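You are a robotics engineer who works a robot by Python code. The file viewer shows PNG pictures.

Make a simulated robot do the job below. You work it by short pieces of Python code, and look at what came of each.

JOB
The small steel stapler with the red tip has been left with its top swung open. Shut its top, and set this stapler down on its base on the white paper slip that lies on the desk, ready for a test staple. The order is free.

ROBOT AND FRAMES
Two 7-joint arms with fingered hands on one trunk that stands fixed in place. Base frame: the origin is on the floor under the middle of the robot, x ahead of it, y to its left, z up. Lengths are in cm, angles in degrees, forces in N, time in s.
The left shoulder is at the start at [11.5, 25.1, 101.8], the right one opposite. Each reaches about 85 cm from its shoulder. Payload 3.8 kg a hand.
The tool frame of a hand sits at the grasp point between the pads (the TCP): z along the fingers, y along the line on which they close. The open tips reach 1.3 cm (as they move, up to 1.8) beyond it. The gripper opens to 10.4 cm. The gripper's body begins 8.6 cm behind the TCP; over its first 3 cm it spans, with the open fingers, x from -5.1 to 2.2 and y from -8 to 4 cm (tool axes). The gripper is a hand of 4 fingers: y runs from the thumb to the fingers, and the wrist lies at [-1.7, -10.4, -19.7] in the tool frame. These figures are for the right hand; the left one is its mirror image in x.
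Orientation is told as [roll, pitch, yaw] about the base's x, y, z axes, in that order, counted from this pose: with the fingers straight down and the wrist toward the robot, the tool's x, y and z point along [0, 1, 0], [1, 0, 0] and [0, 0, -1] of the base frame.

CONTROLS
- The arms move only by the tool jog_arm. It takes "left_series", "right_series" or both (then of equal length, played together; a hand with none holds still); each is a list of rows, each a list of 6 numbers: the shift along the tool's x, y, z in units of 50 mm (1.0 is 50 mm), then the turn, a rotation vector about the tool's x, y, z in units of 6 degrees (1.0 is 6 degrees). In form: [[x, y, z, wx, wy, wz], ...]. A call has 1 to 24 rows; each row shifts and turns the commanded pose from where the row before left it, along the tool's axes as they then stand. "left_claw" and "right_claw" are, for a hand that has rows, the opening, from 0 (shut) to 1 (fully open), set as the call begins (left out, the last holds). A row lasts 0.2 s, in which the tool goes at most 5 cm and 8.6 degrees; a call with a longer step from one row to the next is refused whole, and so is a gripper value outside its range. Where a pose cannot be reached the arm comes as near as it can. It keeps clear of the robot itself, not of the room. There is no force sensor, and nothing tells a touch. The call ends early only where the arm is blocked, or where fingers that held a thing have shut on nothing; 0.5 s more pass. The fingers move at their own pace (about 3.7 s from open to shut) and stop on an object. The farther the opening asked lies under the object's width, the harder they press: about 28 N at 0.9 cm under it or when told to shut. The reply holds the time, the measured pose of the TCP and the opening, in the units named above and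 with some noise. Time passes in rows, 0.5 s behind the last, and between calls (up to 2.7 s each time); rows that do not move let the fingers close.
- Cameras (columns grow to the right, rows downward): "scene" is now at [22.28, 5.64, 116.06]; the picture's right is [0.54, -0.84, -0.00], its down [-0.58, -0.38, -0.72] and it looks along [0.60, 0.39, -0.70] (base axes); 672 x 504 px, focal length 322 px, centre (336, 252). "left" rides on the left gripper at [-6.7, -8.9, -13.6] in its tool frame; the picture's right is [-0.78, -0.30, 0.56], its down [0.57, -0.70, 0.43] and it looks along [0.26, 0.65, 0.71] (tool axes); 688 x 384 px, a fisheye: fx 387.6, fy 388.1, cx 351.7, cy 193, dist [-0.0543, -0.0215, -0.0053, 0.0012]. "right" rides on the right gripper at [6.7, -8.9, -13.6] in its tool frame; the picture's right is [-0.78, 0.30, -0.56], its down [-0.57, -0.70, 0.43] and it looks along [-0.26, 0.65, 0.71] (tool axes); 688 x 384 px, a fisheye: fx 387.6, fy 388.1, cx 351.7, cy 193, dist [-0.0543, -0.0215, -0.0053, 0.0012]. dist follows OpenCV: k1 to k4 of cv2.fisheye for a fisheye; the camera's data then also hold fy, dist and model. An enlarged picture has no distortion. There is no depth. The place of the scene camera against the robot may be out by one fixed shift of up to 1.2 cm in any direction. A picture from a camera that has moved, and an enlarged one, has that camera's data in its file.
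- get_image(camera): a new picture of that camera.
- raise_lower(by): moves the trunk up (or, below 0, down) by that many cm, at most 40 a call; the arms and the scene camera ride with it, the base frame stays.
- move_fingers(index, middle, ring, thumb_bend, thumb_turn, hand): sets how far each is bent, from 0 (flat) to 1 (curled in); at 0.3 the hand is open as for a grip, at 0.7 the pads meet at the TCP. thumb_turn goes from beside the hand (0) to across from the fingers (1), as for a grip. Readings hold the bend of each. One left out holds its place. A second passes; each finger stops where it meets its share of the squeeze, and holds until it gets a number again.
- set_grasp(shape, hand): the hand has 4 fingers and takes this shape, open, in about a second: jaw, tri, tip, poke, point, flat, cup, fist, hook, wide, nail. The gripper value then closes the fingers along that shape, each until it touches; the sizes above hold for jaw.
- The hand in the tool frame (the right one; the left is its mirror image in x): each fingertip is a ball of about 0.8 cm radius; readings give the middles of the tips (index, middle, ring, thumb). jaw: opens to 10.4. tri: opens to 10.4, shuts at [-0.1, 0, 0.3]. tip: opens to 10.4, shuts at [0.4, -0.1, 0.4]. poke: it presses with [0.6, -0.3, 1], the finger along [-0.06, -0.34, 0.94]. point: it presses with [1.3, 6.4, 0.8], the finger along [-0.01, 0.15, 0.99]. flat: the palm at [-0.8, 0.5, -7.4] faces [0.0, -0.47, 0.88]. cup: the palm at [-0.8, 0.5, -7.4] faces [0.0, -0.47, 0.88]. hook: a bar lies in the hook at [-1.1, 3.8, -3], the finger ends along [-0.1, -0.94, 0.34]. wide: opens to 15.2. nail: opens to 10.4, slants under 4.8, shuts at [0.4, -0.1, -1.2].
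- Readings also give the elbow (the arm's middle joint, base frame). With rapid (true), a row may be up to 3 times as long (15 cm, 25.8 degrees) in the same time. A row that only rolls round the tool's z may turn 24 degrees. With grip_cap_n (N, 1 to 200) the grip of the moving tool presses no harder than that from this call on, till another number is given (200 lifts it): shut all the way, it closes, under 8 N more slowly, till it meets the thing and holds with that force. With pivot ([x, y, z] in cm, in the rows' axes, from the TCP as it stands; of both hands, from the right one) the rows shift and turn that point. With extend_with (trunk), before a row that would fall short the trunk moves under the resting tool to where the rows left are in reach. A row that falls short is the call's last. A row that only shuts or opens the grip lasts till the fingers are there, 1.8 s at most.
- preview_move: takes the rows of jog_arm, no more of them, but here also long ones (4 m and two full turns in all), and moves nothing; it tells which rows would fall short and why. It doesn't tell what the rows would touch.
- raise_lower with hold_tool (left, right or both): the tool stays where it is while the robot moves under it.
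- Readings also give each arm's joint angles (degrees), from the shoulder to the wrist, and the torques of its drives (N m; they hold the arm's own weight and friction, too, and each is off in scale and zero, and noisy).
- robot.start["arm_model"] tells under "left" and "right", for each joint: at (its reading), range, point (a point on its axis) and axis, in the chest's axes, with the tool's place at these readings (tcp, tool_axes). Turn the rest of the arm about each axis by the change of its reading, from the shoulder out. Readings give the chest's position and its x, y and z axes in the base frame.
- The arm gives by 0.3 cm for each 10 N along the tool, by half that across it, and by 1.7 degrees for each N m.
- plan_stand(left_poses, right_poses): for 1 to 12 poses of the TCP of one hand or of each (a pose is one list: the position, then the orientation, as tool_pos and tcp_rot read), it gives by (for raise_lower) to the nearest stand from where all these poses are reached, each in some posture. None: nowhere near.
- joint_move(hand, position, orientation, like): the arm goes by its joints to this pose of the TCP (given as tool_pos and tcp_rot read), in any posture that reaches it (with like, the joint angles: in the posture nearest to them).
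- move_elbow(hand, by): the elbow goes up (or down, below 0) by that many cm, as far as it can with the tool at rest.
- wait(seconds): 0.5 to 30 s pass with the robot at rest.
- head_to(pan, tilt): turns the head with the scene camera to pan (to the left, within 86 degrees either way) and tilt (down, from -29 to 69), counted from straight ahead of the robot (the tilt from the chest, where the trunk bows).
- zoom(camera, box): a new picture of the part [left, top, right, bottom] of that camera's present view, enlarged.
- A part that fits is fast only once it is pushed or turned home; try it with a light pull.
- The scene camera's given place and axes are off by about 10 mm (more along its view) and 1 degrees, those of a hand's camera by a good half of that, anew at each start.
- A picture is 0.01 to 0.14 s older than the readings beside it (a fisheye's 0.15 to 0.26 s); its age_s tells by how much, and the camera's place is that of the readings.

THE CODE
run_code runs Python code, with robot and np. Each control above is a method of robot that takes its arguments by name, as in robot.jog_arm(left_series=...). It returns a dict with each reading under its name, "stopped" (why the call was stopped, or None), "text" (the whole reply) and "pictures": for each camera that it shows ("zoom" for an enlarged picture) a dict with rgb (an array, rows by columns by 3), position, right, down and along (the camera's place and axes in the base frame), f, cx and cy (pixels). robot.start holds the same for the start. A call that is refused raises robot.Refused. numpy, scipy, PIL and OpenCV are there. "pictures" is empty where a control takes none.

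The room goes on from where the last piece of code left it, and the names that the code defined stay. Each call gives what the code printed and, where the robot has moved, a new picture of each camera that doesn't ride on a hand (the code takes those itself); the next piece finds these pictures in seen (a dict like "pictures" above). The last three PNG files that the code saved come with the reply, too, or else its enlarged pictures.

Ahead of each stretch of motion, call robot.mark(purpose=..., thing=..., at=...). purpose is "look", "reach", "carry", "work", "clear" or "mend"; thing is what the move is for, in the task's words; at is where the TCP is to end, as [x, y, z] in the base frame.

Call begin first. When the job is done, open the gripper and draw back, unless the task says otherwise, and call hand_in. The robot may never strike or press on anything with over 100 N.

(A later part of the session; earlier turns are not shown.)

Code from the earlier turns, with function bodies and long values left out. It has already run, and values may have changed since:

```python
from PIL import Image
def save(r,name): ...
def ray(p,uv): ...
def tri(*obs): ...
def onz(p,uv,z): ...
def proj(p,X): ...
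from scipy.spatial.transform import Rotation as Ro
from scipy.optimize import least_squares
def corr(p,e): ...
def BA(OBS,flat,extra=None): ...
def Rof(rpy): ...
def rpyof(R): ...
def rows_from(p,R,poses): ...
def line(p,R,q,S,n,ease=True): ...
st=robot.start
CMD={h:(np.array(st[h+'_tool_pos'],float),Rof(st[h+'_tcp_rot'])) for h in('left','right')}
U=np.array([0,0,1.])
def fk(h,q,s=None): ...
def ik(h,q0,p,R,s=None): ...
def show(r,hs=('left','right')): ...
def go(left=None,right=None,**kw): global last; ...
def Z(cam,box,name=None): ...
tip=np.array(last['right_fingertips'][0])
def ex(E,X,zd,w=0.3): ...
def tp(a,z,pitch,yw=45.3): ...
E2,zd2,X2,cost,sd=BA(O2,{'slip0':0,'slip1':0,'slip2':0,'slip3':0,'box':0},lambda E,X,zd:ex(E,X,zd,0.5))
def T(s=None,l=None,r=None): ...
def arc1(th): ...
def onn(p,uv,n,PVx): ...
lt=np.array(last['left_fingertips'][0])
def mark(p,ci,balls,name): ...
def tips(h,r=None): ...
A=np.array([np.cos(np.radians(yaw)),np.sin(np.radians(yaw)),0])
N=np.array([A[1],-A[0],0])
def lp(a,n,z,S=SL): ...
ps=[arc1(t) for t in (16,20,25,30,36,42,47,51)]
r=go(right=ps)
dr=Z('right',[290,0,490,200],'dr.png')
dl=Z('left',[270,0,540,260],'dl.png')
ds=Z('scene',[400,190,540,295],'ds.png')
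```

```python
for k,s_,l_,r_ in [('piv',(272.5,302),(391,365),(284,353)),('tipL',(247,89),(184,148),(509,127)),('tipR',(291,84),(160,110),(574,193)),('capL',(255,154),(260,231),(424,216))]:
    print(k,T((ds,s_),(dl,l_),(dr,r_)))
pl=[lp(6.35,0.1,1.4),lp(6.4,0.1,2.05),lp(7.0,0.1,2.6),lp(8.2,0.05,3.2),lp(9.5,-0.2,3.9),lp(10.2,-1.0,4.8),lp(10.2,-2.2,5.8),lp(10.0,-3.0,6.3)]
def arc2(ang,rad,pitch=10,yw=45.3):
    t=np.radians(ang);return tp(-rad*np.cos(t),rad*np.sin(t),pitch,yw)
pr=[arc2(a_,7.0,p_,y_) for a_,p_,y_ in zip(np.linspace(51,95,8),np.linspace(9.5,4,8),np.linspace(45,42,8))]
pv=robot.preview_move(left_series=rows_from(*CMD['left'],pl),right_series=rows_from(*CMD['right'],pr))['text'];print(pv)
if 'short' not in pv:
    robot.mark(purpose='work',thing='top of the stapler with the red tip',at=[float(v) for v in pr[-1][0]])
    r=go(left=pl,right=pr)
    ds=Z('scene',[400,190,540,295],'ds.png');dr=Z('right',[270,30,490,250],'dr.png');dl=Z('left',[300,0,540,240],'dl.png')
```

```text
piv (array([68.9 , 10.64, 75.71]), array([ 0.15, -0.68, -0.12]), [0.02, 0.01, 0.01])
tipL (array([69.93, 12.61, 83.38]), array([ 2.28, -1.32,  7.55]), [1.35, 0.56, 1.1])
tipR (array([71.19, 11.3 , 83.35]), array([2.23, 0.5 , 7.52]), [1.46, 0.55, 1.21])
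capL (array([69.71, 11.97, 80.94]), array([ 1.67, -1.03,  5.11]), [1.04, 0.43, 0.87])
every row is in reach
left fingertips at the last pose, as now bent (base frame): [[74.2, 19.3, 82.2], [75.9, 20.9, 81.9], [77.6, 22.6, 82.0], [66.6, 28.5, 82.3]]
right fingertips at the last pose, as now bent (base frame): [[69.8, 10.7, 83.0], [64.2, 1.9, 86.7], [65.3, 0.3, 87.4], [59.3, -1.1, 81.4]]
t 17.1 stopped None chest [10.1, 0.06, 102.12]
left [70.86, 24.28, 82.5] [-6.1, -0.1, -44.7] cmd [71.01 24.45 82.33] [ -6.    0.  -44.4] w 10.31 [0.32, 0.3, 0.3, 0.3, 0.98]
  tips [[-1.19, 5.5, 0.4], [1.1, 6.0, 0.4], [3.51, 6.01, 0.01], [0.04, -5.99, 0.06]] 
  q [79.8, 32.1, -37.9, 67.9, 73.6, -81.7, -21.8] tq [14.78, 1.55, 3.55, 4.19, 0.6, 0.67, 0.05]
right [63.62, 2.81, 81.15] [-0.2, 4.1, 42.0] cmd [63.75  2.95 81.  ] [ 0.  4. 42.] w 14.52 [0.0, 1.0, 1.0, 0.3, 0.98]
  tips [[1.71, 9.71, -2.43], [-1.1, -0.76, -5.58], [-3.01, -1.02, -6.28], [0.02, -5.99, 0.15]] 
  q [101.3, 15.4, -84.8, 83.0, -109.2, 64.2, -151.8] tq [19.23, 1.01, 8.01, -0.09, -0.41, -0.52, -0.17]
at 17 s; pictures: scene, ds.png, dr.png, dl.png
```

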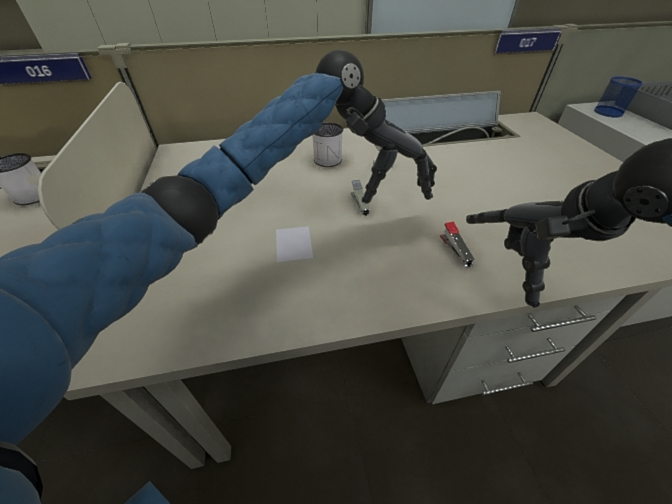

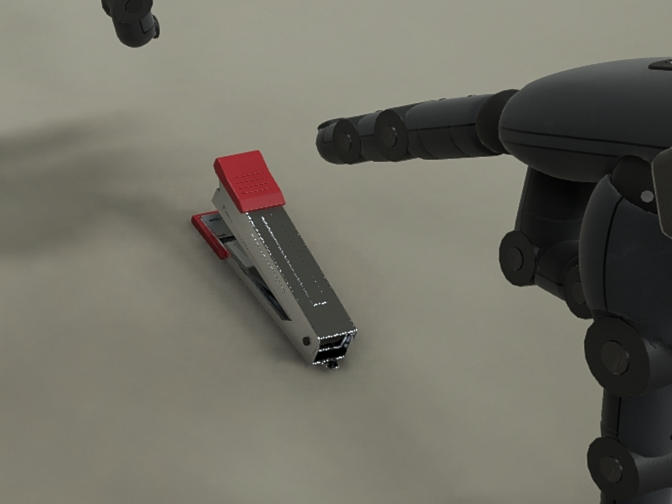

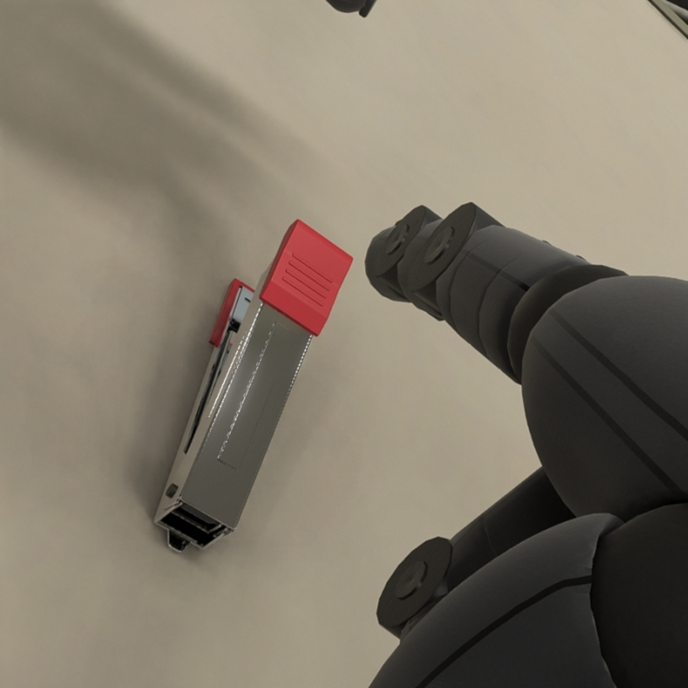

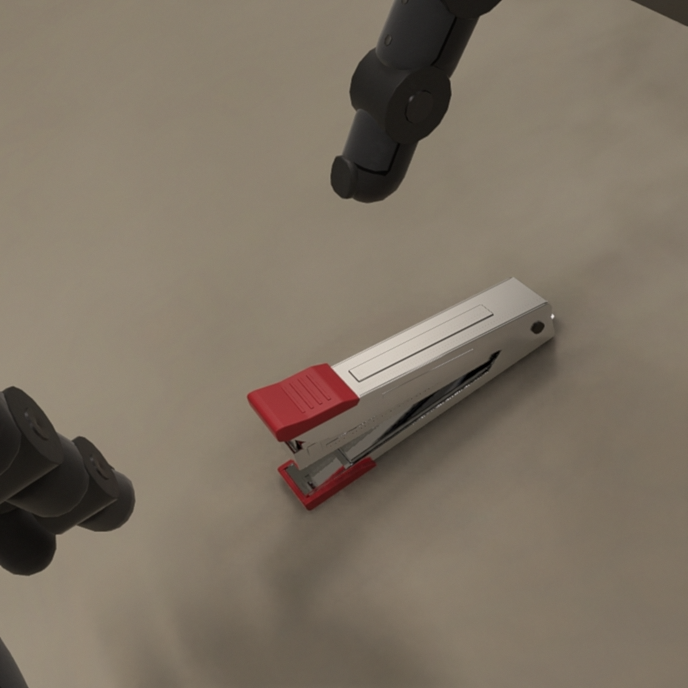

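```python
es=Z('scene',[405,200,517,284],'es.png');er=Z('right',[300,80,430,215],'er.png');el=Z('left',[370,70,510,195],'el.png')
```

```text
at 17 s; pictures: es.png, er.png, el.png
```

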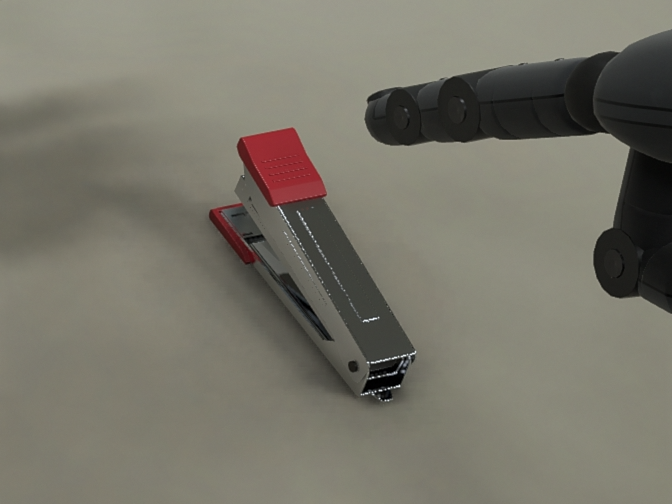

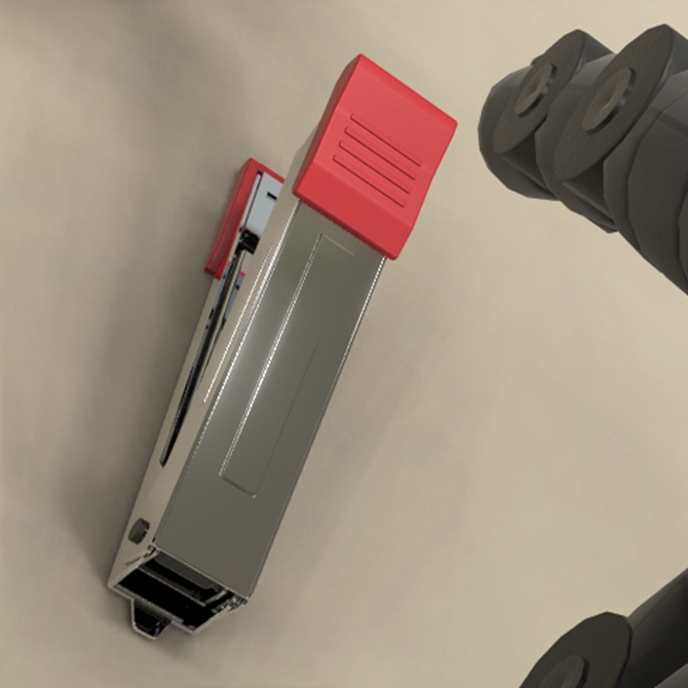

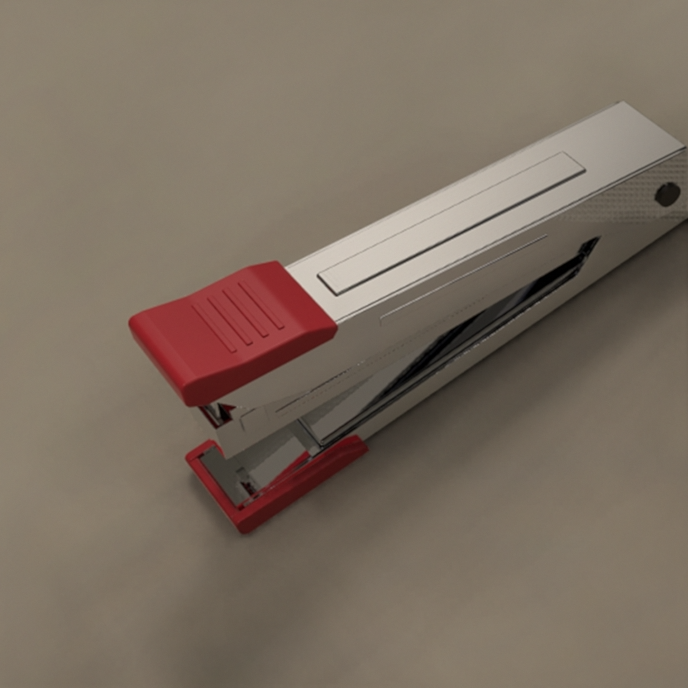

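```python
M={}
for k,s_,l_,r_ in [('piv',(353,366),(667,194),(138,531)),('tipL',(241,137),(185,386),(360,54)),('tipR',(295,128),(132,317),(457,122)),('capL',(274,205),(337,327),(297,197)),('capR',(326,195),(278,262),(396,259)),('foot',(209,210),(240,523),(250,158)),('footEnd',(251,263),(368,447),(211,276)),('rearL',(366,363),(686,148),(153,545)),('rearR',(415,353),(623,101),(249,598))]:
    M[k]=T((es,s_),(el,l_),(er,r_));print(k,M[k])
for k,g in(('tipL','gtipL'),('tipR','gtipR'),('capL','gcapL'),('capR','gcapR'),('foot','gbaseL')):
    print(k,M[k][0]-M['piv'][0],X2[g]-X2['gpivot'])
fz=Z('left',[390,115,460,180],'fz.png')
Image.open('gl.png').crop((110,280,340,470)).resize((690,570),Image.LANCZOS).save('gz.png')
```

```text
piv (array([67.53,  9.01, 75.85]), array([-1.97, -0.52,  0.02]), [0.1, 0.02, 0.09])
tipL (array([72.35, 14.72, 78.55]), array([ 5.48, -1.07,  2.72]), [0.07, 0.02, 0.05])
tipR (array([73.69, 13.51, 78.55]), array([5.56, 0.74, 2.72]), [0.1, 0.02, 0.08])
capL (array([70.91, 12.95, 77.66]), array([ 3.21, -0.86,  1.83]), [0.06, 0.01, 0.06])
capR (array([72.21, 11.8 , 77.71]), array([3.3 , 0.88, 1.88]), [0.1, 0.01, 0.09])
foot (array([72.57, 15.02, 75.29]), array([ 5.85, -1.12, -0.54]), [0.1, 0.03, 0.08])
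footEnd (array([71.19, 13.15, 74.95]), array([ 3.55, -0.8 , -0.88]), [0.07, 0.05, 0.09])
rearL (array([67.28,  8.65, 76.39]), array([-2.4 , -0.44,  0.56]), [0.1, 0.04, 0.08])
rearR (array([68.42,  7.64, 76.4 ]), array([-2.32,  1.08,  0.57]), [0.1, 0.01, 0.11])
tipL [4.82 5.71 2.7 ] [5.09 5.51 2.64]
tipR [6.16 4.5  2.7 ] [6.43 4.32 2.62]
capL [3.38 3.94 1.81] [3.54 3.86 1.77]
capR [4.68 2.79 1.86] [4.85 2.64 1.79]
foot [ 5.04  6.01 -0.56] [ 5.31  5.78 -0.57]
at 17 s; pictures: fz.png, gz.png
```

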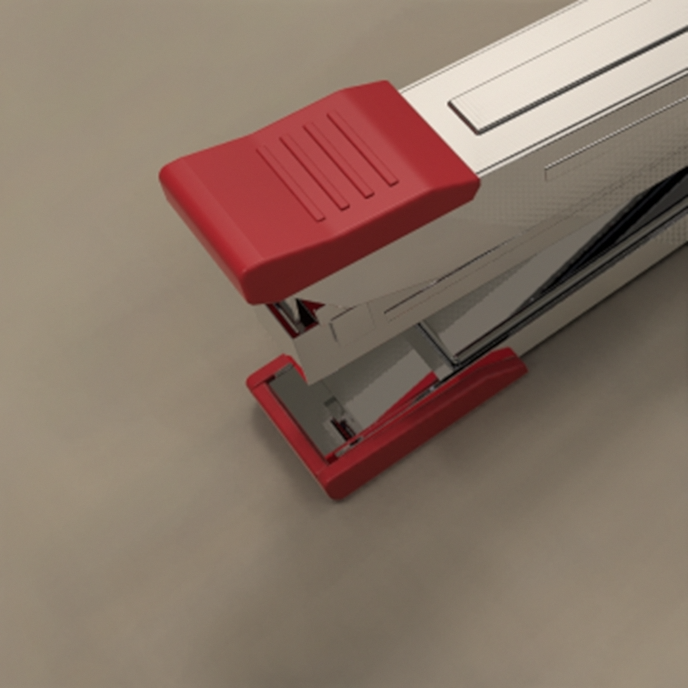

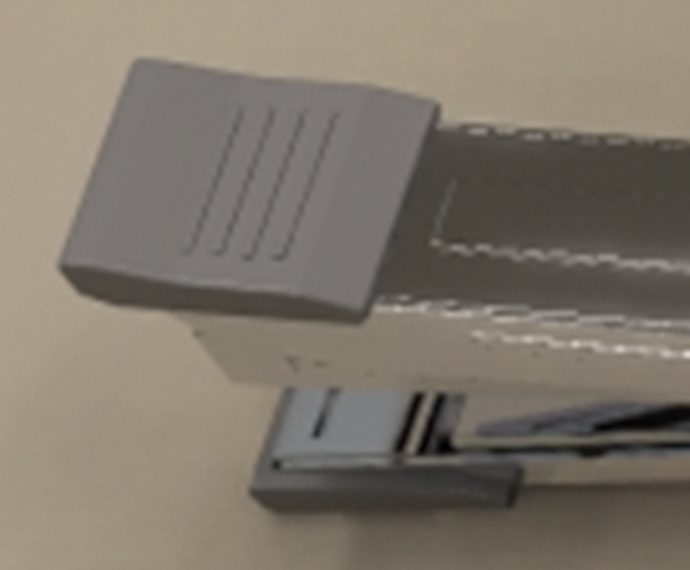

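```python
Pv,_,e=T((es,(393,117)),(dl,(372,169)),(er,(545,135)));cmdb=CMD['right'][0]+CMD['right'][1]@tip
yaw=49.1;A=np.array([np.cos(np.radians(yaw)),np.sin(np.radians(yaw)),0]);N=np.array([A[1],-A[0],0]);PV=np.array([68.13,8.49,75.85])
d=cmdb-Pv;print(Pv,e,d@A,d@N,d[2])
OFF=0.45*A+0.05*N-0.1*U
pr=[tp(3.6,6.6,5,41),tp(4.9,5.6,6.5,40),tp(5.9,4.4,8,39),tp(6.2,3.5,8.5,38.5),tp(6.25,2.95,8.5,38.5),tp(6.33,2.55,8.5,38.5),tp(6.4,2.2,8.5,38.5)]
pv=robot.preview_move(right_series=rows_from(*CMD['right'],pr))['text'];print(pv)
if 'short' not in pv and abs(d@N)<0.35:
    robot.mark(purpose='work',thing='top of the stapler with the red tip: press it home',at=[float(v) for v in pr[-1][0]])
    r=go(right=pr);show(r,['left'])
    es2=Z('scene',[405,200,517,284],'es2.png');el2=Z('left',[370,70,510,195],'el2.png')
```

```text
[69.73 10.55 82.95] [0.12, 0.04, 0.09] 0.2733877933842883 -0.06123240620094691 -0.1966371133577809
every row is in reach
right fingertips at the last pose, as now bent (base frame): [[72.7, 13.6, 78.2], [66.7, 5.3, 82.7], [67.8, 3.7, 83.4], [61.3, 2.4, 77.9]]
t 19.0 stopped None chest [10.08, 0.08, 102.13]
right [66.04, 6.05, 77.33] [0.1, 7.7, 38.7] cmd [65.99  6.11 76.97] [-0.   8.5 38.5] w 14.33 [0.0, 1.0, 1.0, 0.3, 0.98]
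  tips [[1.56, 9.54, -2.49], [-1.1, -0.76, -5.58], [-3.01, -1.02, -6.28], [0.02, -5.99, 0.15]] 
  q [99.1, 4.9, -86.8, 66.3, -108.6, 63.2, -154.4] tq [16.78, 1.52, 5.15, 0.27, -0.4, 0.15, -0.17]
t 19.0 stopped None chest [10.08, 0.08, 102.13]
left [70.85, 24.31, 82.49] [-6.1, -0.1, -44.7] cmd [71.01 24.45 82.33] [ -6.    0.  -44.4] w 10.31 [0.32, 0.3, 0.3, 0.3, 0.98]
  tips [[-1.19, 5.5, 0.4], [1.1, 6.0, 0.4], [3.51, 6.01, 0.01], [0.04, -5.99, 0.06]] 
  q [79.8, 32.1, -37.9, 67.8, 73.6, -81.7, -21.9] tq [14.68, 1.67, 3.36, 4.09, 0.58, 0.68, 0.05]
at 19 s; pictures: scene, es2.png, el2.png
```

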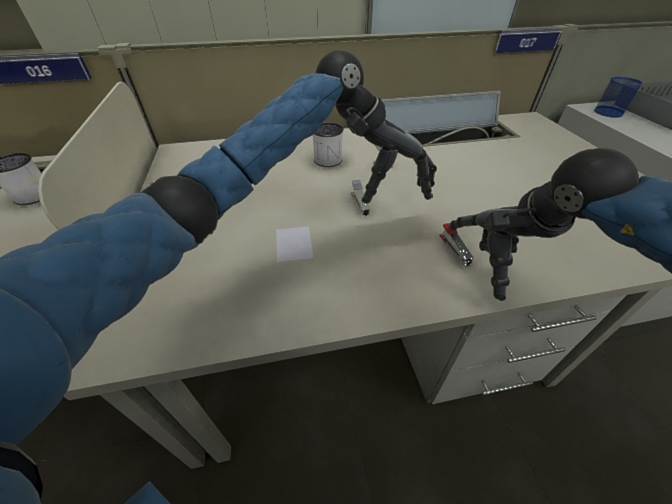

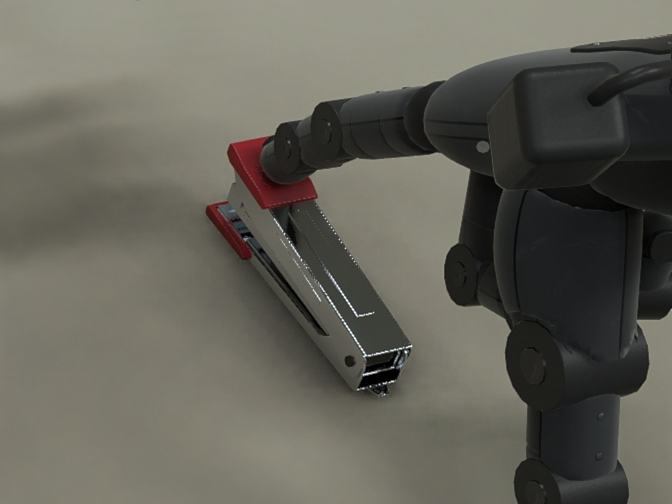

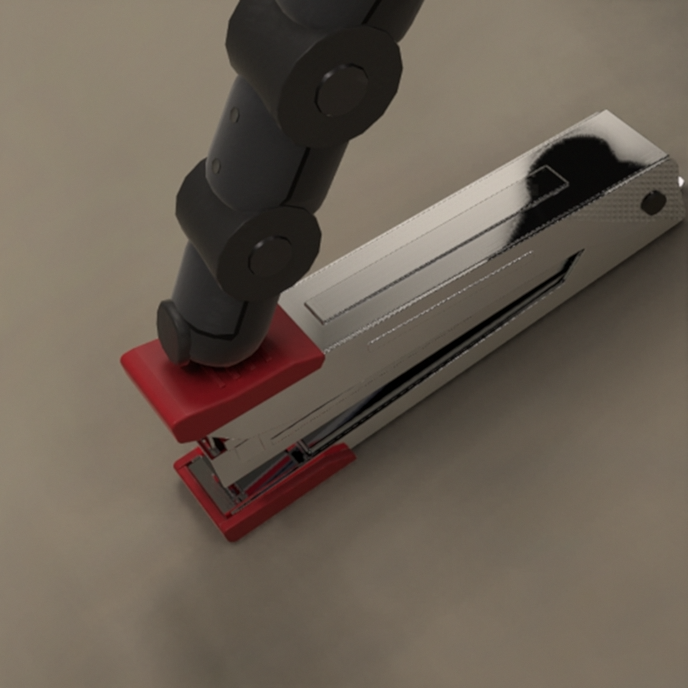

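```python
PV=PV+0.2*A
SG=Rof([0,0,yaw-90]);G=PV+2.75*A
robot.mark(purpose='reach',thing='stapler with the red tip',at=[float(G[0]),float(G[1]),77.0])
r=robot.set_grasp(shape='tri',hand='left');show(r,['left'])
p1=[tp(6.3,2.8,8.5,38.5),tp(6.15,3.7,8.5,38.5),tp(5.4,5.0,8.5,38)]
pr=p1+line(*p1[-1],np.array([52,-14,92.]),Rof([0,4,18]),10)
hov=np.array([G[0],G[1],80.8])
pl=line(*CMD['left'],CMD['left'][0]+np.array([0,-0.4,0.2]),CMD['left'][1],3)
l2=line(*pl[-1],hov,SG,10);pl+=[(p+U*0.8*np.sin(np.pi*(i+1)/10),R) for i,(p,R) in enumerate(l2)]
print([round(float(np.linalg.norm((a[0]+a[1]@lt)-(b[0]+b[1]@tip))),1) for a,b in zip(pl,pr)])
pv=robot.preview_move(left_series=rows_from(*CMD['left'],pl),right_series=rows_from(*CMD['right'],pr))['text'];print(pv)
if 'short' not in pv:
    r=go(left=pl,right=pr,left_claw=0.36)
    fs=Z('scene',[385,180,525,285],'fs.png');fl=Z('left',[200,90,490,380],'fl.png')
    R3=robot.get_image(camera='right')['pictures']['right'];save(R3,'r.png')
```

```text
t 19.9 stopped None chest [10.07, 0.07, 102.13]
left [70.85, 24.28, 82.5] [-6.1, -0.1, -44.7] cmd [71.01 24.45 82.33] [ -6.    0.  -44.4] w 10.31 [0.32, 0.3, 0.93, 0.3, 0.98]
  tips [[-1.19, 5.5, 0.4], [1.1, 6.0, 0.4], [3.03, -0.71, -5.09], [0.04, -5.99, 0.06]] 
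  q [79.8, 32.0, -37.9, 67.8, 73.6, -81.7, -21.9] tq [14.94, 1.89, 3.7, 4.29, 0.62, 0.65, 0.02]
[6.9, 6.5, 6.6, 7.2, 8.3, 9.8, 11.7, 13.9, 16.2, 18.5, 20.7, 22.6, 24.0]
every row is in reach
left fingertips at the last pose, as now bent (base frame): [[73.2, 6.1, 80.4], [75.1, 7.5, 80.4], [71.3, 13.4, 86.1], [65.3, 14.6, 80.7]]
right fingertips at the last pose, as now bent (base frame): [[60.8, -9.4, 94.0], [52.0, -15.2, 97.7], [52.3, -17.1, 98.3], [46.3, -15.9, 92.3]]
t 23.7 stopped None chest [10.02, 0.02, 102.22]
left [69.95, 10.65, 80.71] [0.2, 0.1, -41.2] cmd [70.06 10.72 80.8 ] [  0.    0.  -40.9] w 3.72 [0.56, 0.56, 0.95, 0.56, 1.0]
  tips [[-0.94, 2.6, 0.38], [1.11, 2.74, 0.45], [3.07, -0.66, -5.49], [0.04, -2.64, 0.36]] 
  q [78.8, 21.8, -47.2, 78.9, 57.5, -76.6, -0.5] tq [14.38, 0.95, 4.23, 4.02, 0.21, 0.72, 0.05]
right [52.01, -13.92, 92.01] [0.1, 3.9, 18.1] cmd [ 52. -14.  92.] [ 0.  4. 18.] w 14.33 [0.0, 1.0, 1.0, 0.3, 0.98]
  tips [[1.6, 9.49, -2.38], [-1.1, -0.76, -5.58], [-3.01, -1.02, -6.28], [0.02, -5.99, 0.15]] 
  q [112.8, 46.3, -77.8, 124.2, -104.0, 85.1, -119.8] tq [13.23, 0.04, 6.74, -2.09, -0.76, -0.35, -0.17]
at 24 s; pictures: scene, fs.png, fl.png, r.png
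```

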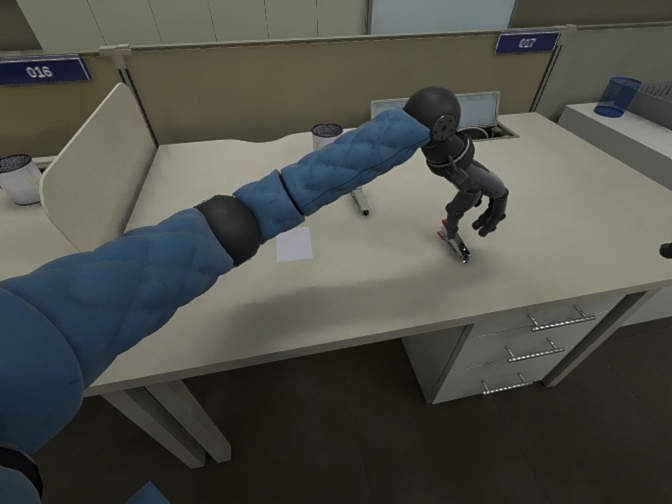

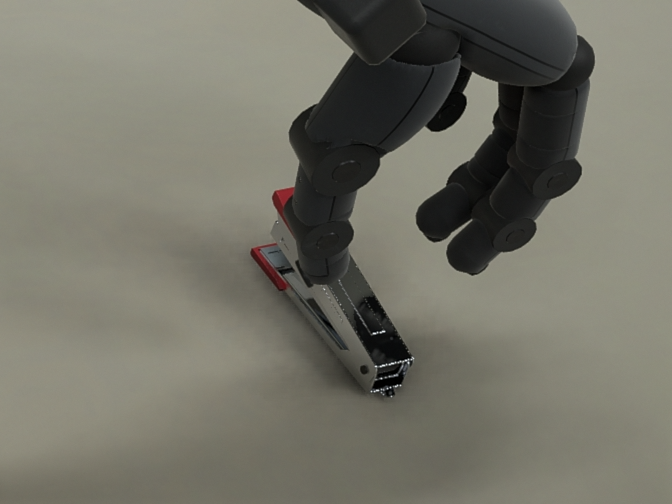

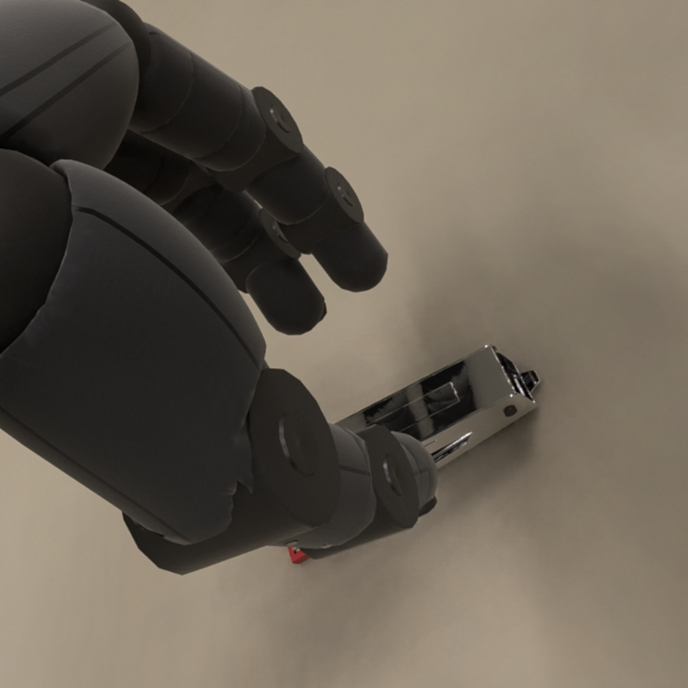

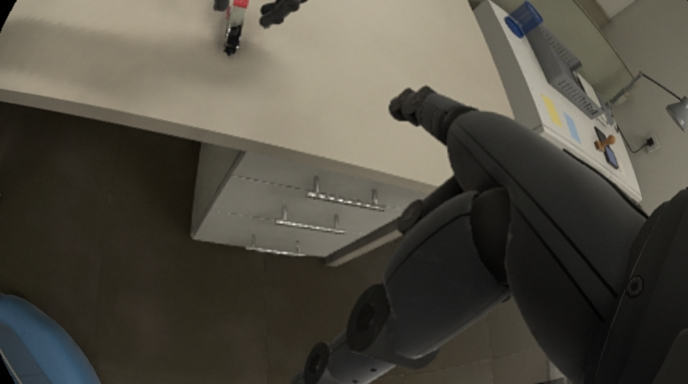

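```python
fr=Z('right',[190,0,320,75],'fr.png')
print('piv',onz(corr(fs,E2[0]),(363,369.5),75.85),onz(corr(fl,E2[1]),(510,410),75.85),'exp',PV-0.8*N)
print('foot',onz(corr(fs,E2[0]),(250,249),75.29))
print('idx',T((fs,(470,252)),(fl,(354,259))),'mid',T((fs,(437,220)),(fl,(293,302))))
for P in tips('left'): print(P,(P-PV)@A,(P-PV)@N,(P-PV)[2])
B=[(P,0.8) for P in tips('left')]+[(PV-0.8*N,0.2)]
mark(fs,0,B,'a.png');mark(fl,1,B,'b.png');mark(fr,2,B,'c.png')
```

```text
piv [68.13  9.66 75.85] [68.36  9.62 75.85] exp [67.66  9.16 75.85]
foot [73.08 15.72 75.29]
idx (array([71.42,  7.91, 80.04]), array([1.52, 2.87, 4.19]), [0.07, 0.07]) mid (array([72.84,  9.39, 79.9 ]), array([3.56, 2.97, 4.05]), [0.12, 0.12])
[71.29  8.23 80.32] 1.6720068330913653 2.555789786981282 4.472183832775386
[72.74  9.68 80.26] 3.7214781257939857 2.7064129130570302 4.409095844385789
[71.47 13.37 86.21] 5.678453037760444 -0.6730024544746611 10.36182639159054
[67.99 12.42 80.35] 2.679353811667887 -2.6789586794946567 4.504750034280988
at 24 s; pictures: a.png, b.png, c.png
```

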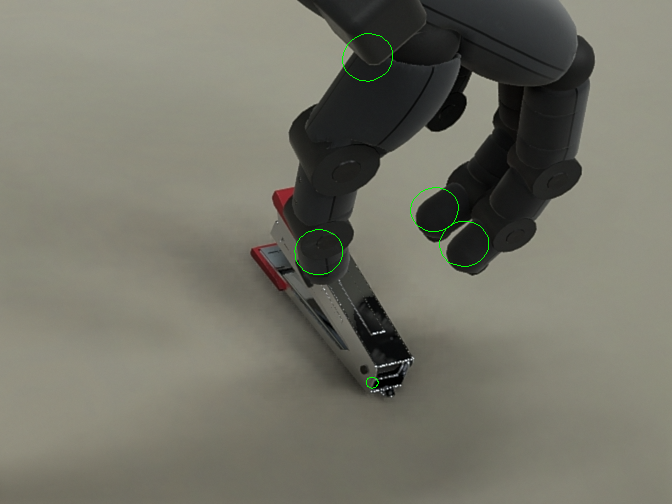

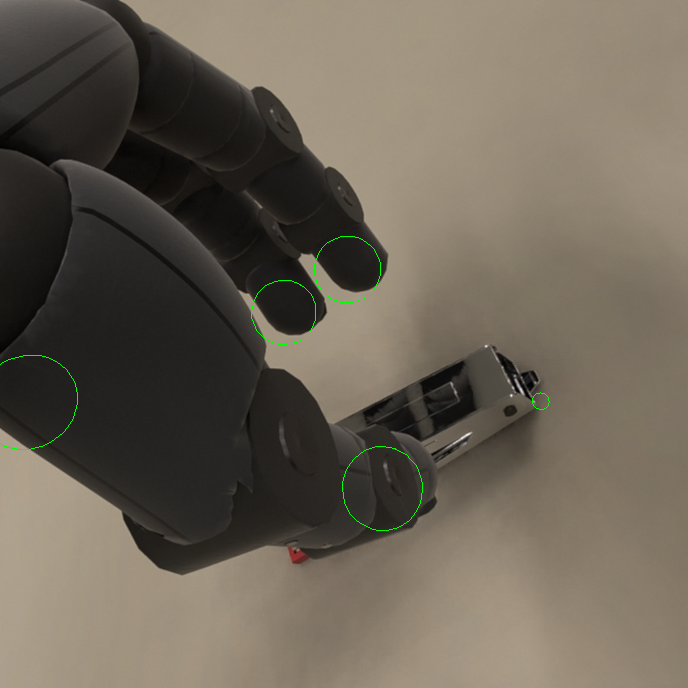

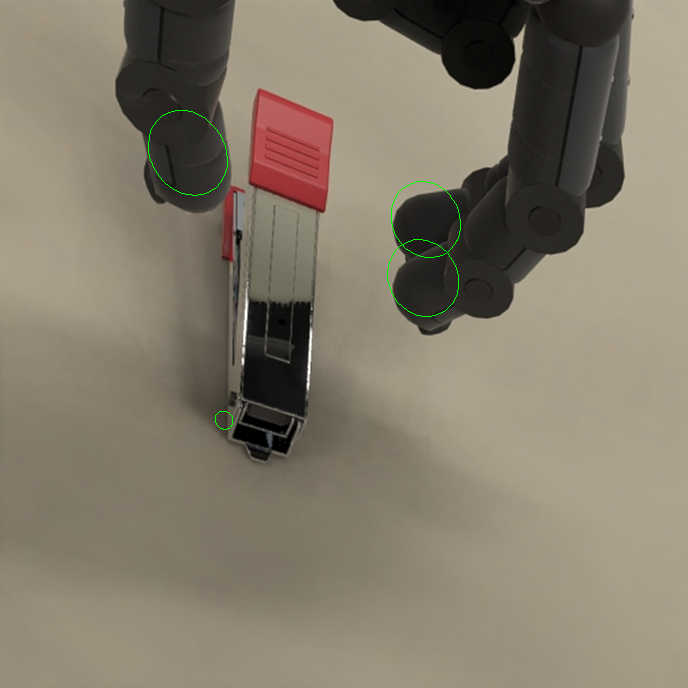

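```python
PV=PV+0.75*A+0.13*N
yaw=49.6;A=np.array([np.cos(np.radians(yaw)),np.sin(np.radians(yaw)),0]);N=np.array([A[1],-A[0],0])
SG=Rof([0,0,yaw-90+0.2]);G=PV+2.7*A-0.13*N;G[2]=76.93
robot.mark(purpose='reach',thing='stapler with the red tip',at=[float(v) for v in G])
r=go(left=line(*CMD['left'],G,SG,5))
r=go(left=[(G,SG)],left_claw=0.0,grip_cap_n=9)
fs=Z('scene',[400,195,512,279],'fs.png');fl=Z('left',[230,90,470,330],'fl.png');fr=Z('right',[190,0,320,75],'fr.png')
```

```text
t 25.0 stopped None chest [10.02, 0.02, 102.22]
left [70.53, 11.15, 76.8] [0.0, 0.2, -40.1] cmd [70.5  11.26 76.93] [  0.    0.  -40.2] w 3.72 [0.56, 0.56, 0.95, 0.56, 1.0]
  tips [[-0.94, 2.6, 0.38], [1.11, 2.74, 0.45], [3.07, -0.66, -5.49], [0.04, -2.64, 0.36]] 
  q [75.3, 22.1, -47.7, 77.4, 55.7, -72.8, -1.6] tq [14.49, 0.43, 4.18, 4.68, 0.14, 0.77, 0.05]
t 26.9 stopped None chest [10.02, 0.01, 102.22]
left [70.33, 11.32, 77.11] [0.0, 0.1, -40.1] cmd [70.5  11.26 76.93] [  0.    0.  -40.2] w 1.24 [0.66, 0.66, 0.98, 0.65, 1.0]
  tips [[-0.75, 1.4, 0.32], [1.12, 1.33, 0.41], [2.95, -0.71, -5.75], [-0.04, -1.42, 0.32]] 
  q [75.4, 22.1, -47.7, 77.4, 55.7, -72.8, -1.6] tq [14.03, 0.89, 4.12, 4.21, 0.11, 0.76, -0.03]
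at 27 s; pictures: scene, fs.png, fl.png, fr.png
```

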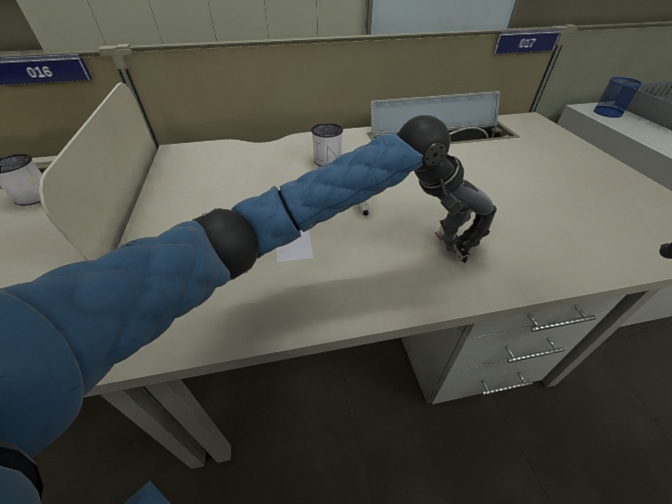

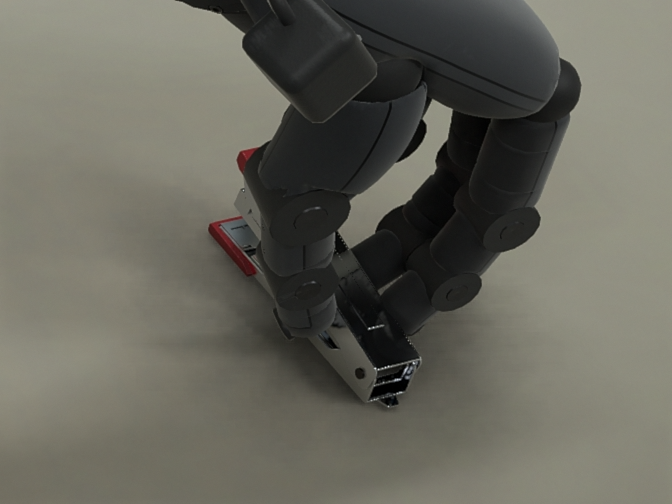

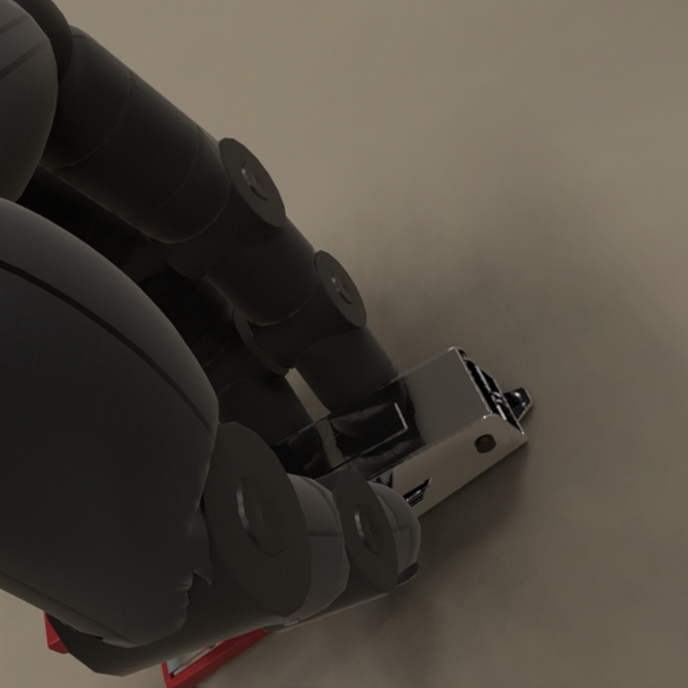

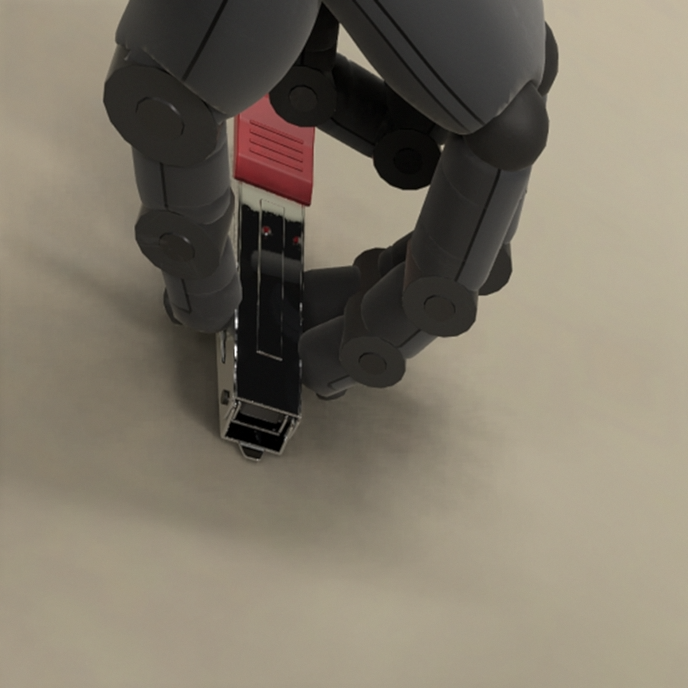

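```python
SC=np.mean([X2['slip%d'%i] for i in range(4)],0);ys=41.8
A2=np.array([np.cos(np.radians(ys)),np.sin(np.radians(ys)),0]);N2=np.array([A2[1],-A2[0],0]);SP=Rof([0,0,ys-90])
D=SC-0.75*A2;D[2]=G[2];print(SC,D)
robot.mark(purpose='carry',thing='stapler with the red tip',at=[float(v) for v in D])
w=(D-G)/np.linalg.norm(D-G)
r=go(left=[(G+0.5*U,SG),(G+1.3*U,SG),(G+2.3*U+0.2*w,SG),(G+3.2*U+0.8*w,SG)])
fs=Z('scene',[400,180,512,264],'fs.png');fl2=Z('left',[230,90,470,330],'fl.png');fr=Z('right',[190,0,320,75],'fr.png')
```

```text
[55.55 37.33 74.94] [54.99 36.83 76.93]
t 28.3 stopped None chest [10.02, 0.02, 102.22]
left [69.91, 11.97, 80.37] [0.0, 0.0, -40.2] cmd [70.09 11.95 80.13] [  0.    0.  -40.2] w 1.34 [0.66, 0.66, 1.0, 0.65, 1.0]
  tips [[-0.75, 1.4, 0.32], [1.12, 1.33, 0.41], [2.99, -0.47, -6.46], [0.08, -1.49, 0.21]] 
  q [77.7, 23.3, -46.3, 79.9, 57.3, -76.7, -0.4] tq [14.77, 0.14, 4.17, 4.01, 0.2, 0.73, -0.03]
at 28 s; pictures: scene, fs.png, fl.png, fr.png
```

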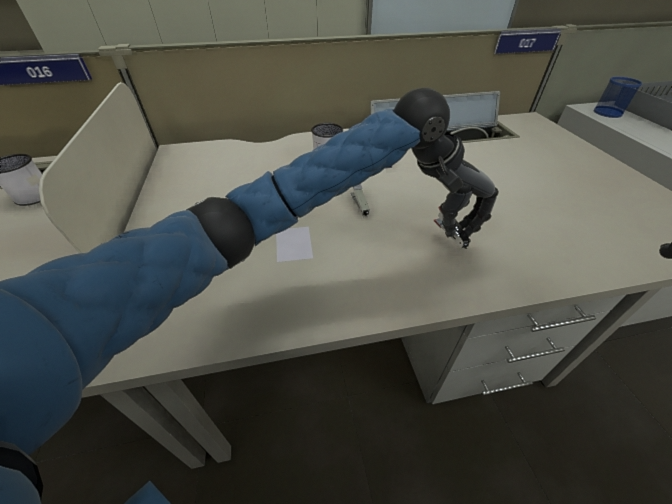

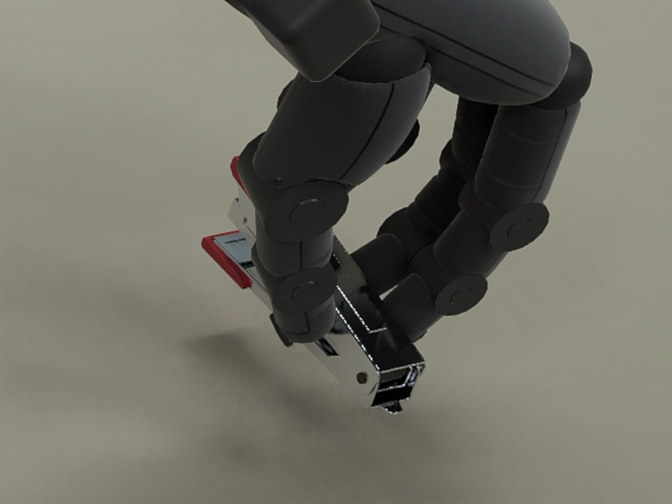

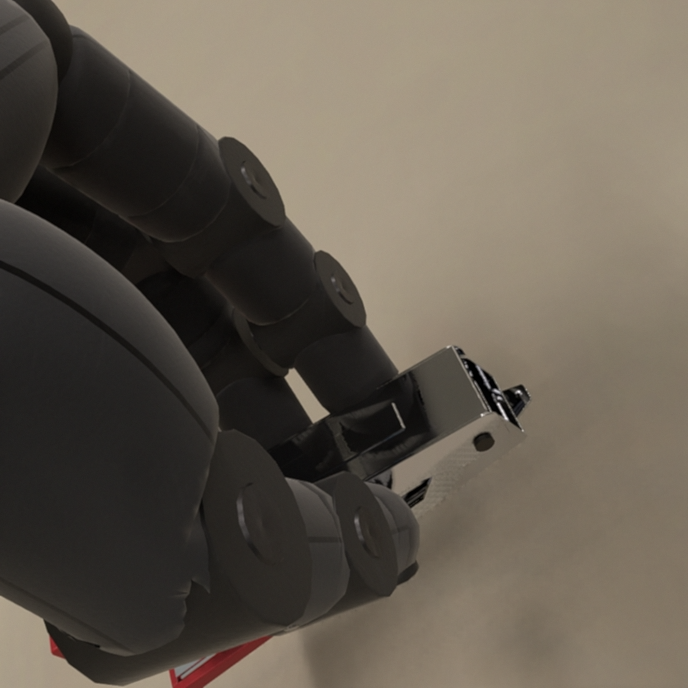

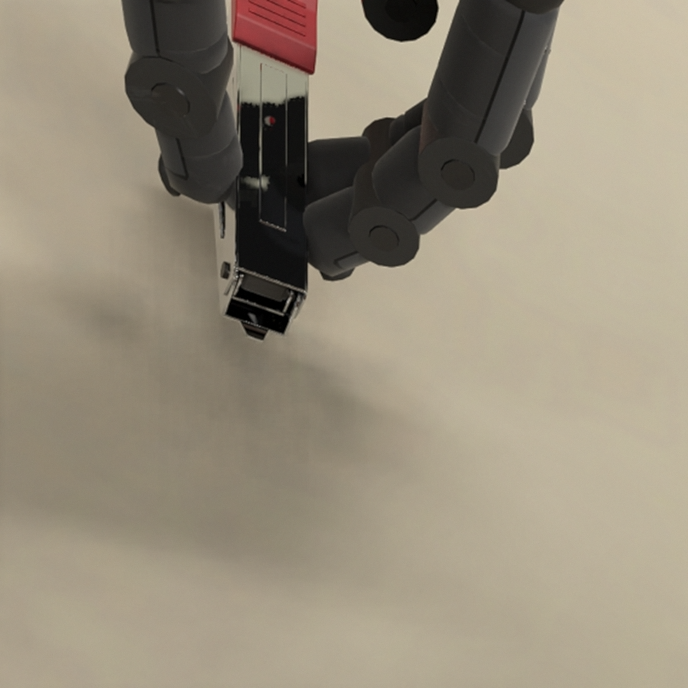

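```python
# model (a,n,z) of the shut stapler from the earlier measure
a0=np.array([np.cos(np.radians(49.1)),np.sin(np.radians(49.1)),0]);n0=np.array([a0[1],-a0[0],0]);P0=np.array([68.13,8.49,75.85])
MOD={k:np.array([(v[0]-P0)@a0,-(v[0]-P0)@n0,(v[0]-P0)[2]]) for k,v in M.items()}
for k,s_,r_ in [('botL',(359,396),(110,587)),('botR',(400,386),(193,634))]:
    v=T((es,s_),None,(er,r_))[0]-T((es,(353,366)),None,(er,(138,531)))[0]+M['piv'][0];MOD[k]=np.array([(v-P0)@a0,-(v-P0)@n0,(v-P0)[2]])
print(MOD)
def fit(obs,x0):
    def res(x):
        Rm=Ro.from_euler('xyz',x[3:6],degrees=True).as_matrix();o=[]
        for j,(ci,p,d) in enumerate(obs):
            sh=x[6+3*j:9+3*j];o+=list(sh/0.1)
            for k,uv in d.items(): o+=list((proj(corr(p,E2[ci]),x[:3]+sh+Rm@MOD[k])-uv)/2)
        return np.array(o)
    s=least_squares(res,np.r_[x0,np.zeros(3*len(obs))]);return s.x[:6],s.cost,np.sqrt(np.diag(np.linalg.inv(s.jac.T@s.jac)))[:6]
F=fit([(0,fs,{'piv':(362,377),'rearL':(379,372),'rearR':(424,363),'foot':(202,239),'botL':(369,408),'footEnd':(247,288)}),
(1,fl2,{'piv':(484,441),'rearL':(487,411),'rearR':(453,346),'botL':(526,435),'foot':(177,688)}),
(2,fr,{'piv':(225,269),'rearL':(238,268),'rearR':(307,292),'capL':(235,42),'capR':(313,73),'botL':(226,315),'botR':(286,335)})],[68.3,9.8,79,0,0,49])
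print(F)
```

```text
{'piv': array([0.  , 0.79, 0.  ]), 'tipL': array([7.47, 0.89, 2.7 ]), 'tipR': array([ 7.43, -0.92,  2.7 ]), 'capL': array([5.19, 0.82, 1.81]), 'capR': array([ 5.17, -0.92,  1.86]), 'foot': array([ 7.84,  0.92, -0.56]), 'footEnd': array([ 5.53,  0.74, -0.9 ]), 'rearL': array([-0.44,  0.75,  0.54]), 'rearR': array([-0.45, -0.78,  0.55]), 'botL': array([-0.45,  0.61, -0.87]), 'botR': array([-0.43, -0.77, -0.88])}
(array([68.54, 10.05, 78.94,  1.97,  1.25, 52.45]), np.float64(8.018125140737105), array([0.11, 0.06, 0.11, 0.74, 0.39, 0.3 ]))
at 28 s; pictures: none, as the robot has not moved
```

```python
S0=corr(st['pictures']['scene'],E2[0])
b0=onz(S0,(105,277),75);b1=onz(S0,(158,146),75);print(b0,b1)
dv=(b1-b0)/np.linalg.norm(b1-b0);nv=np.cross(dv,U)
for uv in [(123,83),(52,160),(44,185),(46,215)]:
    o,d=ray(S0,uv);print(uv,o+d*((b0-o)@nv)/(d@nv))
Rs=Ro.from_euler('xyz',F[0][3:6]+np.array([0.5,0,0]),degrees=True).as_matrix();Rt=Ro.from_euler('z',ys,degrees=True).as_matrix()
dR=Rt@Rs.T;PVt=SC-3.55*A2;PVt[2]=75.83
SP=dR@CMD['left'][1];D=PVt+dR@(CMD['left'][0]-F[0][:3]);print(D,rpyof(SP))
D[2]=76.93
l2=line(*CMD['left'],D+1.5*U,SP,12);pl=[(p+U*2.0*np.sin(np.pi*((i+1)/12)**1.3),R) for i,(p,R) in enumerate(l2)]
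q=np.array(last['left_joint angles']);print(last['left_elbow'],(np.array(st['left_elbow'])-b0)@nv)
for pp in pl+[(D,SP),(D+5*U,SP),(D+12*U,SP)]:
    q,e=ik('left',q,*pp,last);el_=fk('left',q,last)[2][3];print(pp[0],q,el_,round((el_-b0)@nv,1),round((el_-b0)@dv,1))
print(robot.preview_move(left_series=rows_from(*CMD['left'],pl))['text'])
```

```text
[31.18 58.93 75.  ] [66.01 93.89 75.  ]
(123, 83) [61.97 89.84 92.82]
(52, 160) [35.36 63.13 93.61]
(44, 185) [32.14 59.9  92.31]
(46, 215) [29.84 57.59 89.67]
[54.72 36.57 77.08] [  1.36  -2.41 -50.85]
[39.45, 35.76, 89.67] -0.4318257855356666
[69.29 13.22 80.29] [ 76.62  25.12 -45.64  80.77  58.57 -76.39  -2.11] [39.04 36.78 89.53] 21.2 -10.1
[68.24 14.91 80.53] [ 75.27  28.26 -44.49  84.3   60.23 -77.08  -2.8 ] [38.15 38.44 89.27] 19.4 -9.6
[66.96 16.95 80.78] [ 73.61  31.97 -43.    88.11  62.4  -77.67  -3.86] [36.98 40.36 89.05] 17.2 -9.1
[65.53 19.24 80.99] [ 71.65  36.12 -41.18  91.87  65.04 -78.03  -5.36] [35.53 42.44 88.91] 14.7 -8.6
[63.99 21.71 81.15] [ 69.36  40.56 -39.07  95.33  68.1  -78.03  -7.34] [33.82 44.55 88.88] 12.0 -8.3
[62.4  24.26 81.19] [ 66.7   45.17 -36.71  98.32  71.5  -77.62  -9.84] [31.88 46.62 88.98] 9.2 -8.2
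[60.81 26.81 81.1 ] [ 63.64  49.81 -34.18 100.71  75.13 -76.75 -12.83] [29.77 48.56 89.23] 6.3 -8.3
[59.27 29.27 80.85] [ 60.16  54.36 -31.59 102.47  78.89 -75.41 -16.25] [27.58 50.3  89.62] 3.5 -8.7
[57.84 31.57 80.44] [ 56.33  58.65 -29.05 103.59  82.62 -73.66 -20.  ] [25.41 51.79 90.15] 1.0 -9.1
[56.57 33.6  79.87] [ 52.29  62.52 -26.71 104.16  86.16 -71.62 -23.85] [23.41 52.99 90.78] -1.3 -9.7
[55.51 35.3  79.18] [ 48.33  65.78 -24.71 104.29  89.3  -69.45 -27.54] [21.71 53.9  91.43] -3.2 -10.2
[54.72 36.57 78.43] [ 44.87  68.2  -23.23 104.15  91.77 -67.43 -30.7 ] [20.43 54.51 91.97] -4.5 -10.7
[54.72 36.57 76.93] [ 43.14  67.87 -23.61 103.71  91.15 -65.67 -31.73] [20.22 54.42 91.54] -4.6 -10.9
[54.72 36.57 81.93] [ 49.49  68.51 -22.58 104.66  93.12 -71.9  -28.4 ] [21.11 54.58 92.88] -4.1 -10.2
[54.72 36.57 88.93] [ 61.02  67.05 -22.44 103.5   95.11 -82.05 -24.13] [23.26 54.25 94.47] -2.3 -8.9
every row is in reach
left fingertips at the last pose, as now bent (base frame): [[54.9, 34.9, 78.1], [56.3, 36.2, 78.2], [56.3, 38.9, 85.0], [53.6, 37.7, 78.2]]
at 28 s; pictures: scene
```

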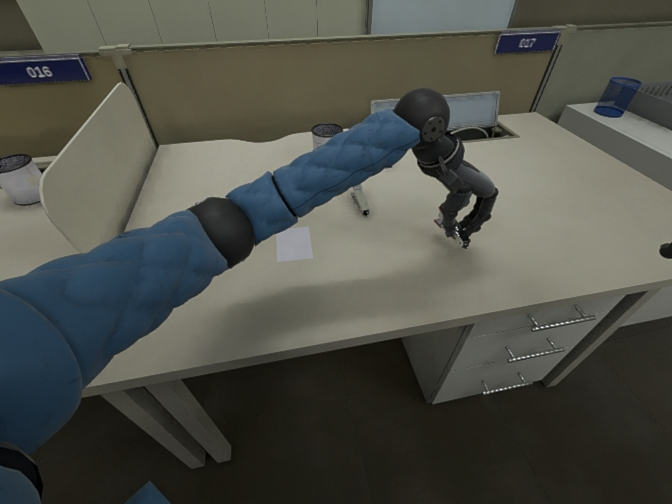

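```python
edge=[np.array([30,57.7,z]) for z in np.arange(75,90.1,1)]+[np.array(v) for v in [(30.7,58.4,91.3),(32.1,59.9,92.6),(33.5,61.2,93.4),(35.4,63.1,93.7),(40,67.8,93.7)]]
def segd(P,a,b):
    t=np.clip((P-a)@(b-a)/((b-a)@(b-a)),0,1);return np.linalg.norm(P-a-t*(b-a))
def clear(q):
    J=fk('left',q,last)[2];return min(min(segd(P,J[3],J[5]),segd(P,J[1],J[3])) for P in edge)
def elbow_to(q0,z):
    p,R,_=fk('left',q0,last)
    def r(q):
        a,b,J=fk('left',q,last);return np.r_[a-p,np.degrees(Ro.from_matrix(R.T@b).as_rotvec())*.3,J[3][2]-z]
    return least_squares(r,q0).x
q0=np.array(last['left_joint angles'])
for dz in (-3,0,4,7,10):
    q=elbow_to(q0,89.67+dz);qs=q.copy();c=[]
    for pp in pl+[(D,SP),(D+5*U,SP),(D+12*U,SP)]:
        q,e=ik('left',q,*pp,last);c.append(clear(q))
        if pp[0] is D: qd=q.copy()
    print(dz,qs,qd,fk('left',qd,last)[2][3],np.array(c)[6:])
save(Z('scene',[0,120,260,315]),'a.png')
```

```text
-3 [ 71.33  15.93 -32.03  79.9   46.81 -84.77  -6.77] [ 35.55  48.99  -0.26 103.72  76.72 -86.24 -33.97] [21.82 49.33 83.16] [13.57 11.97 10.96 10.24  9.6   9.09  9.3   8.64  7.93]
0 [ 77.31  22.95 -45.51  79.9   56.76 -77.15  -0.7 ] [ 42.23  67.04 -22.   103.71  90.45 -66.63 -31.71] [20.24 54.26 91.1 ] [9.32 7.94 7.37 7.04 6.86 6.72 6.52 7.29 8.16]
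4 [ 85.87  28.66 -61.49  79.9   66.86 -68.05   4.4 ] [ 62.86  75.96 -51.1  103.71  99.46 -54.92 -32.87] [20.25 55.72 96.57] [ 7.98  7.57  8.02  8.27  8.36  8.29  7.84  9.35 11.02]
7 [ 92.7   31.15 -73.08  79.9   73.53 -61.54   6.99] [ 76.27  77.79 -67.22 103.71 102.73 -51.2  -33.79] [20.41 55.93 98.38] [ 9.    8.9   9.23  9.37  9.32  9.12  8.6  10.33 12.38]
10 [ 99.78  32.33 -84.61  79.9   80.01 -55.12   8.77] [ 88.38  78.49 -81.29 103.71 105.28 -48.51 -34.66] [20.57 56.   99.71] [10.63 10.48 10.52 10.41 10.15  9.79  9.24 11.08 13.36]
at 28 s; pictures: a.png
```

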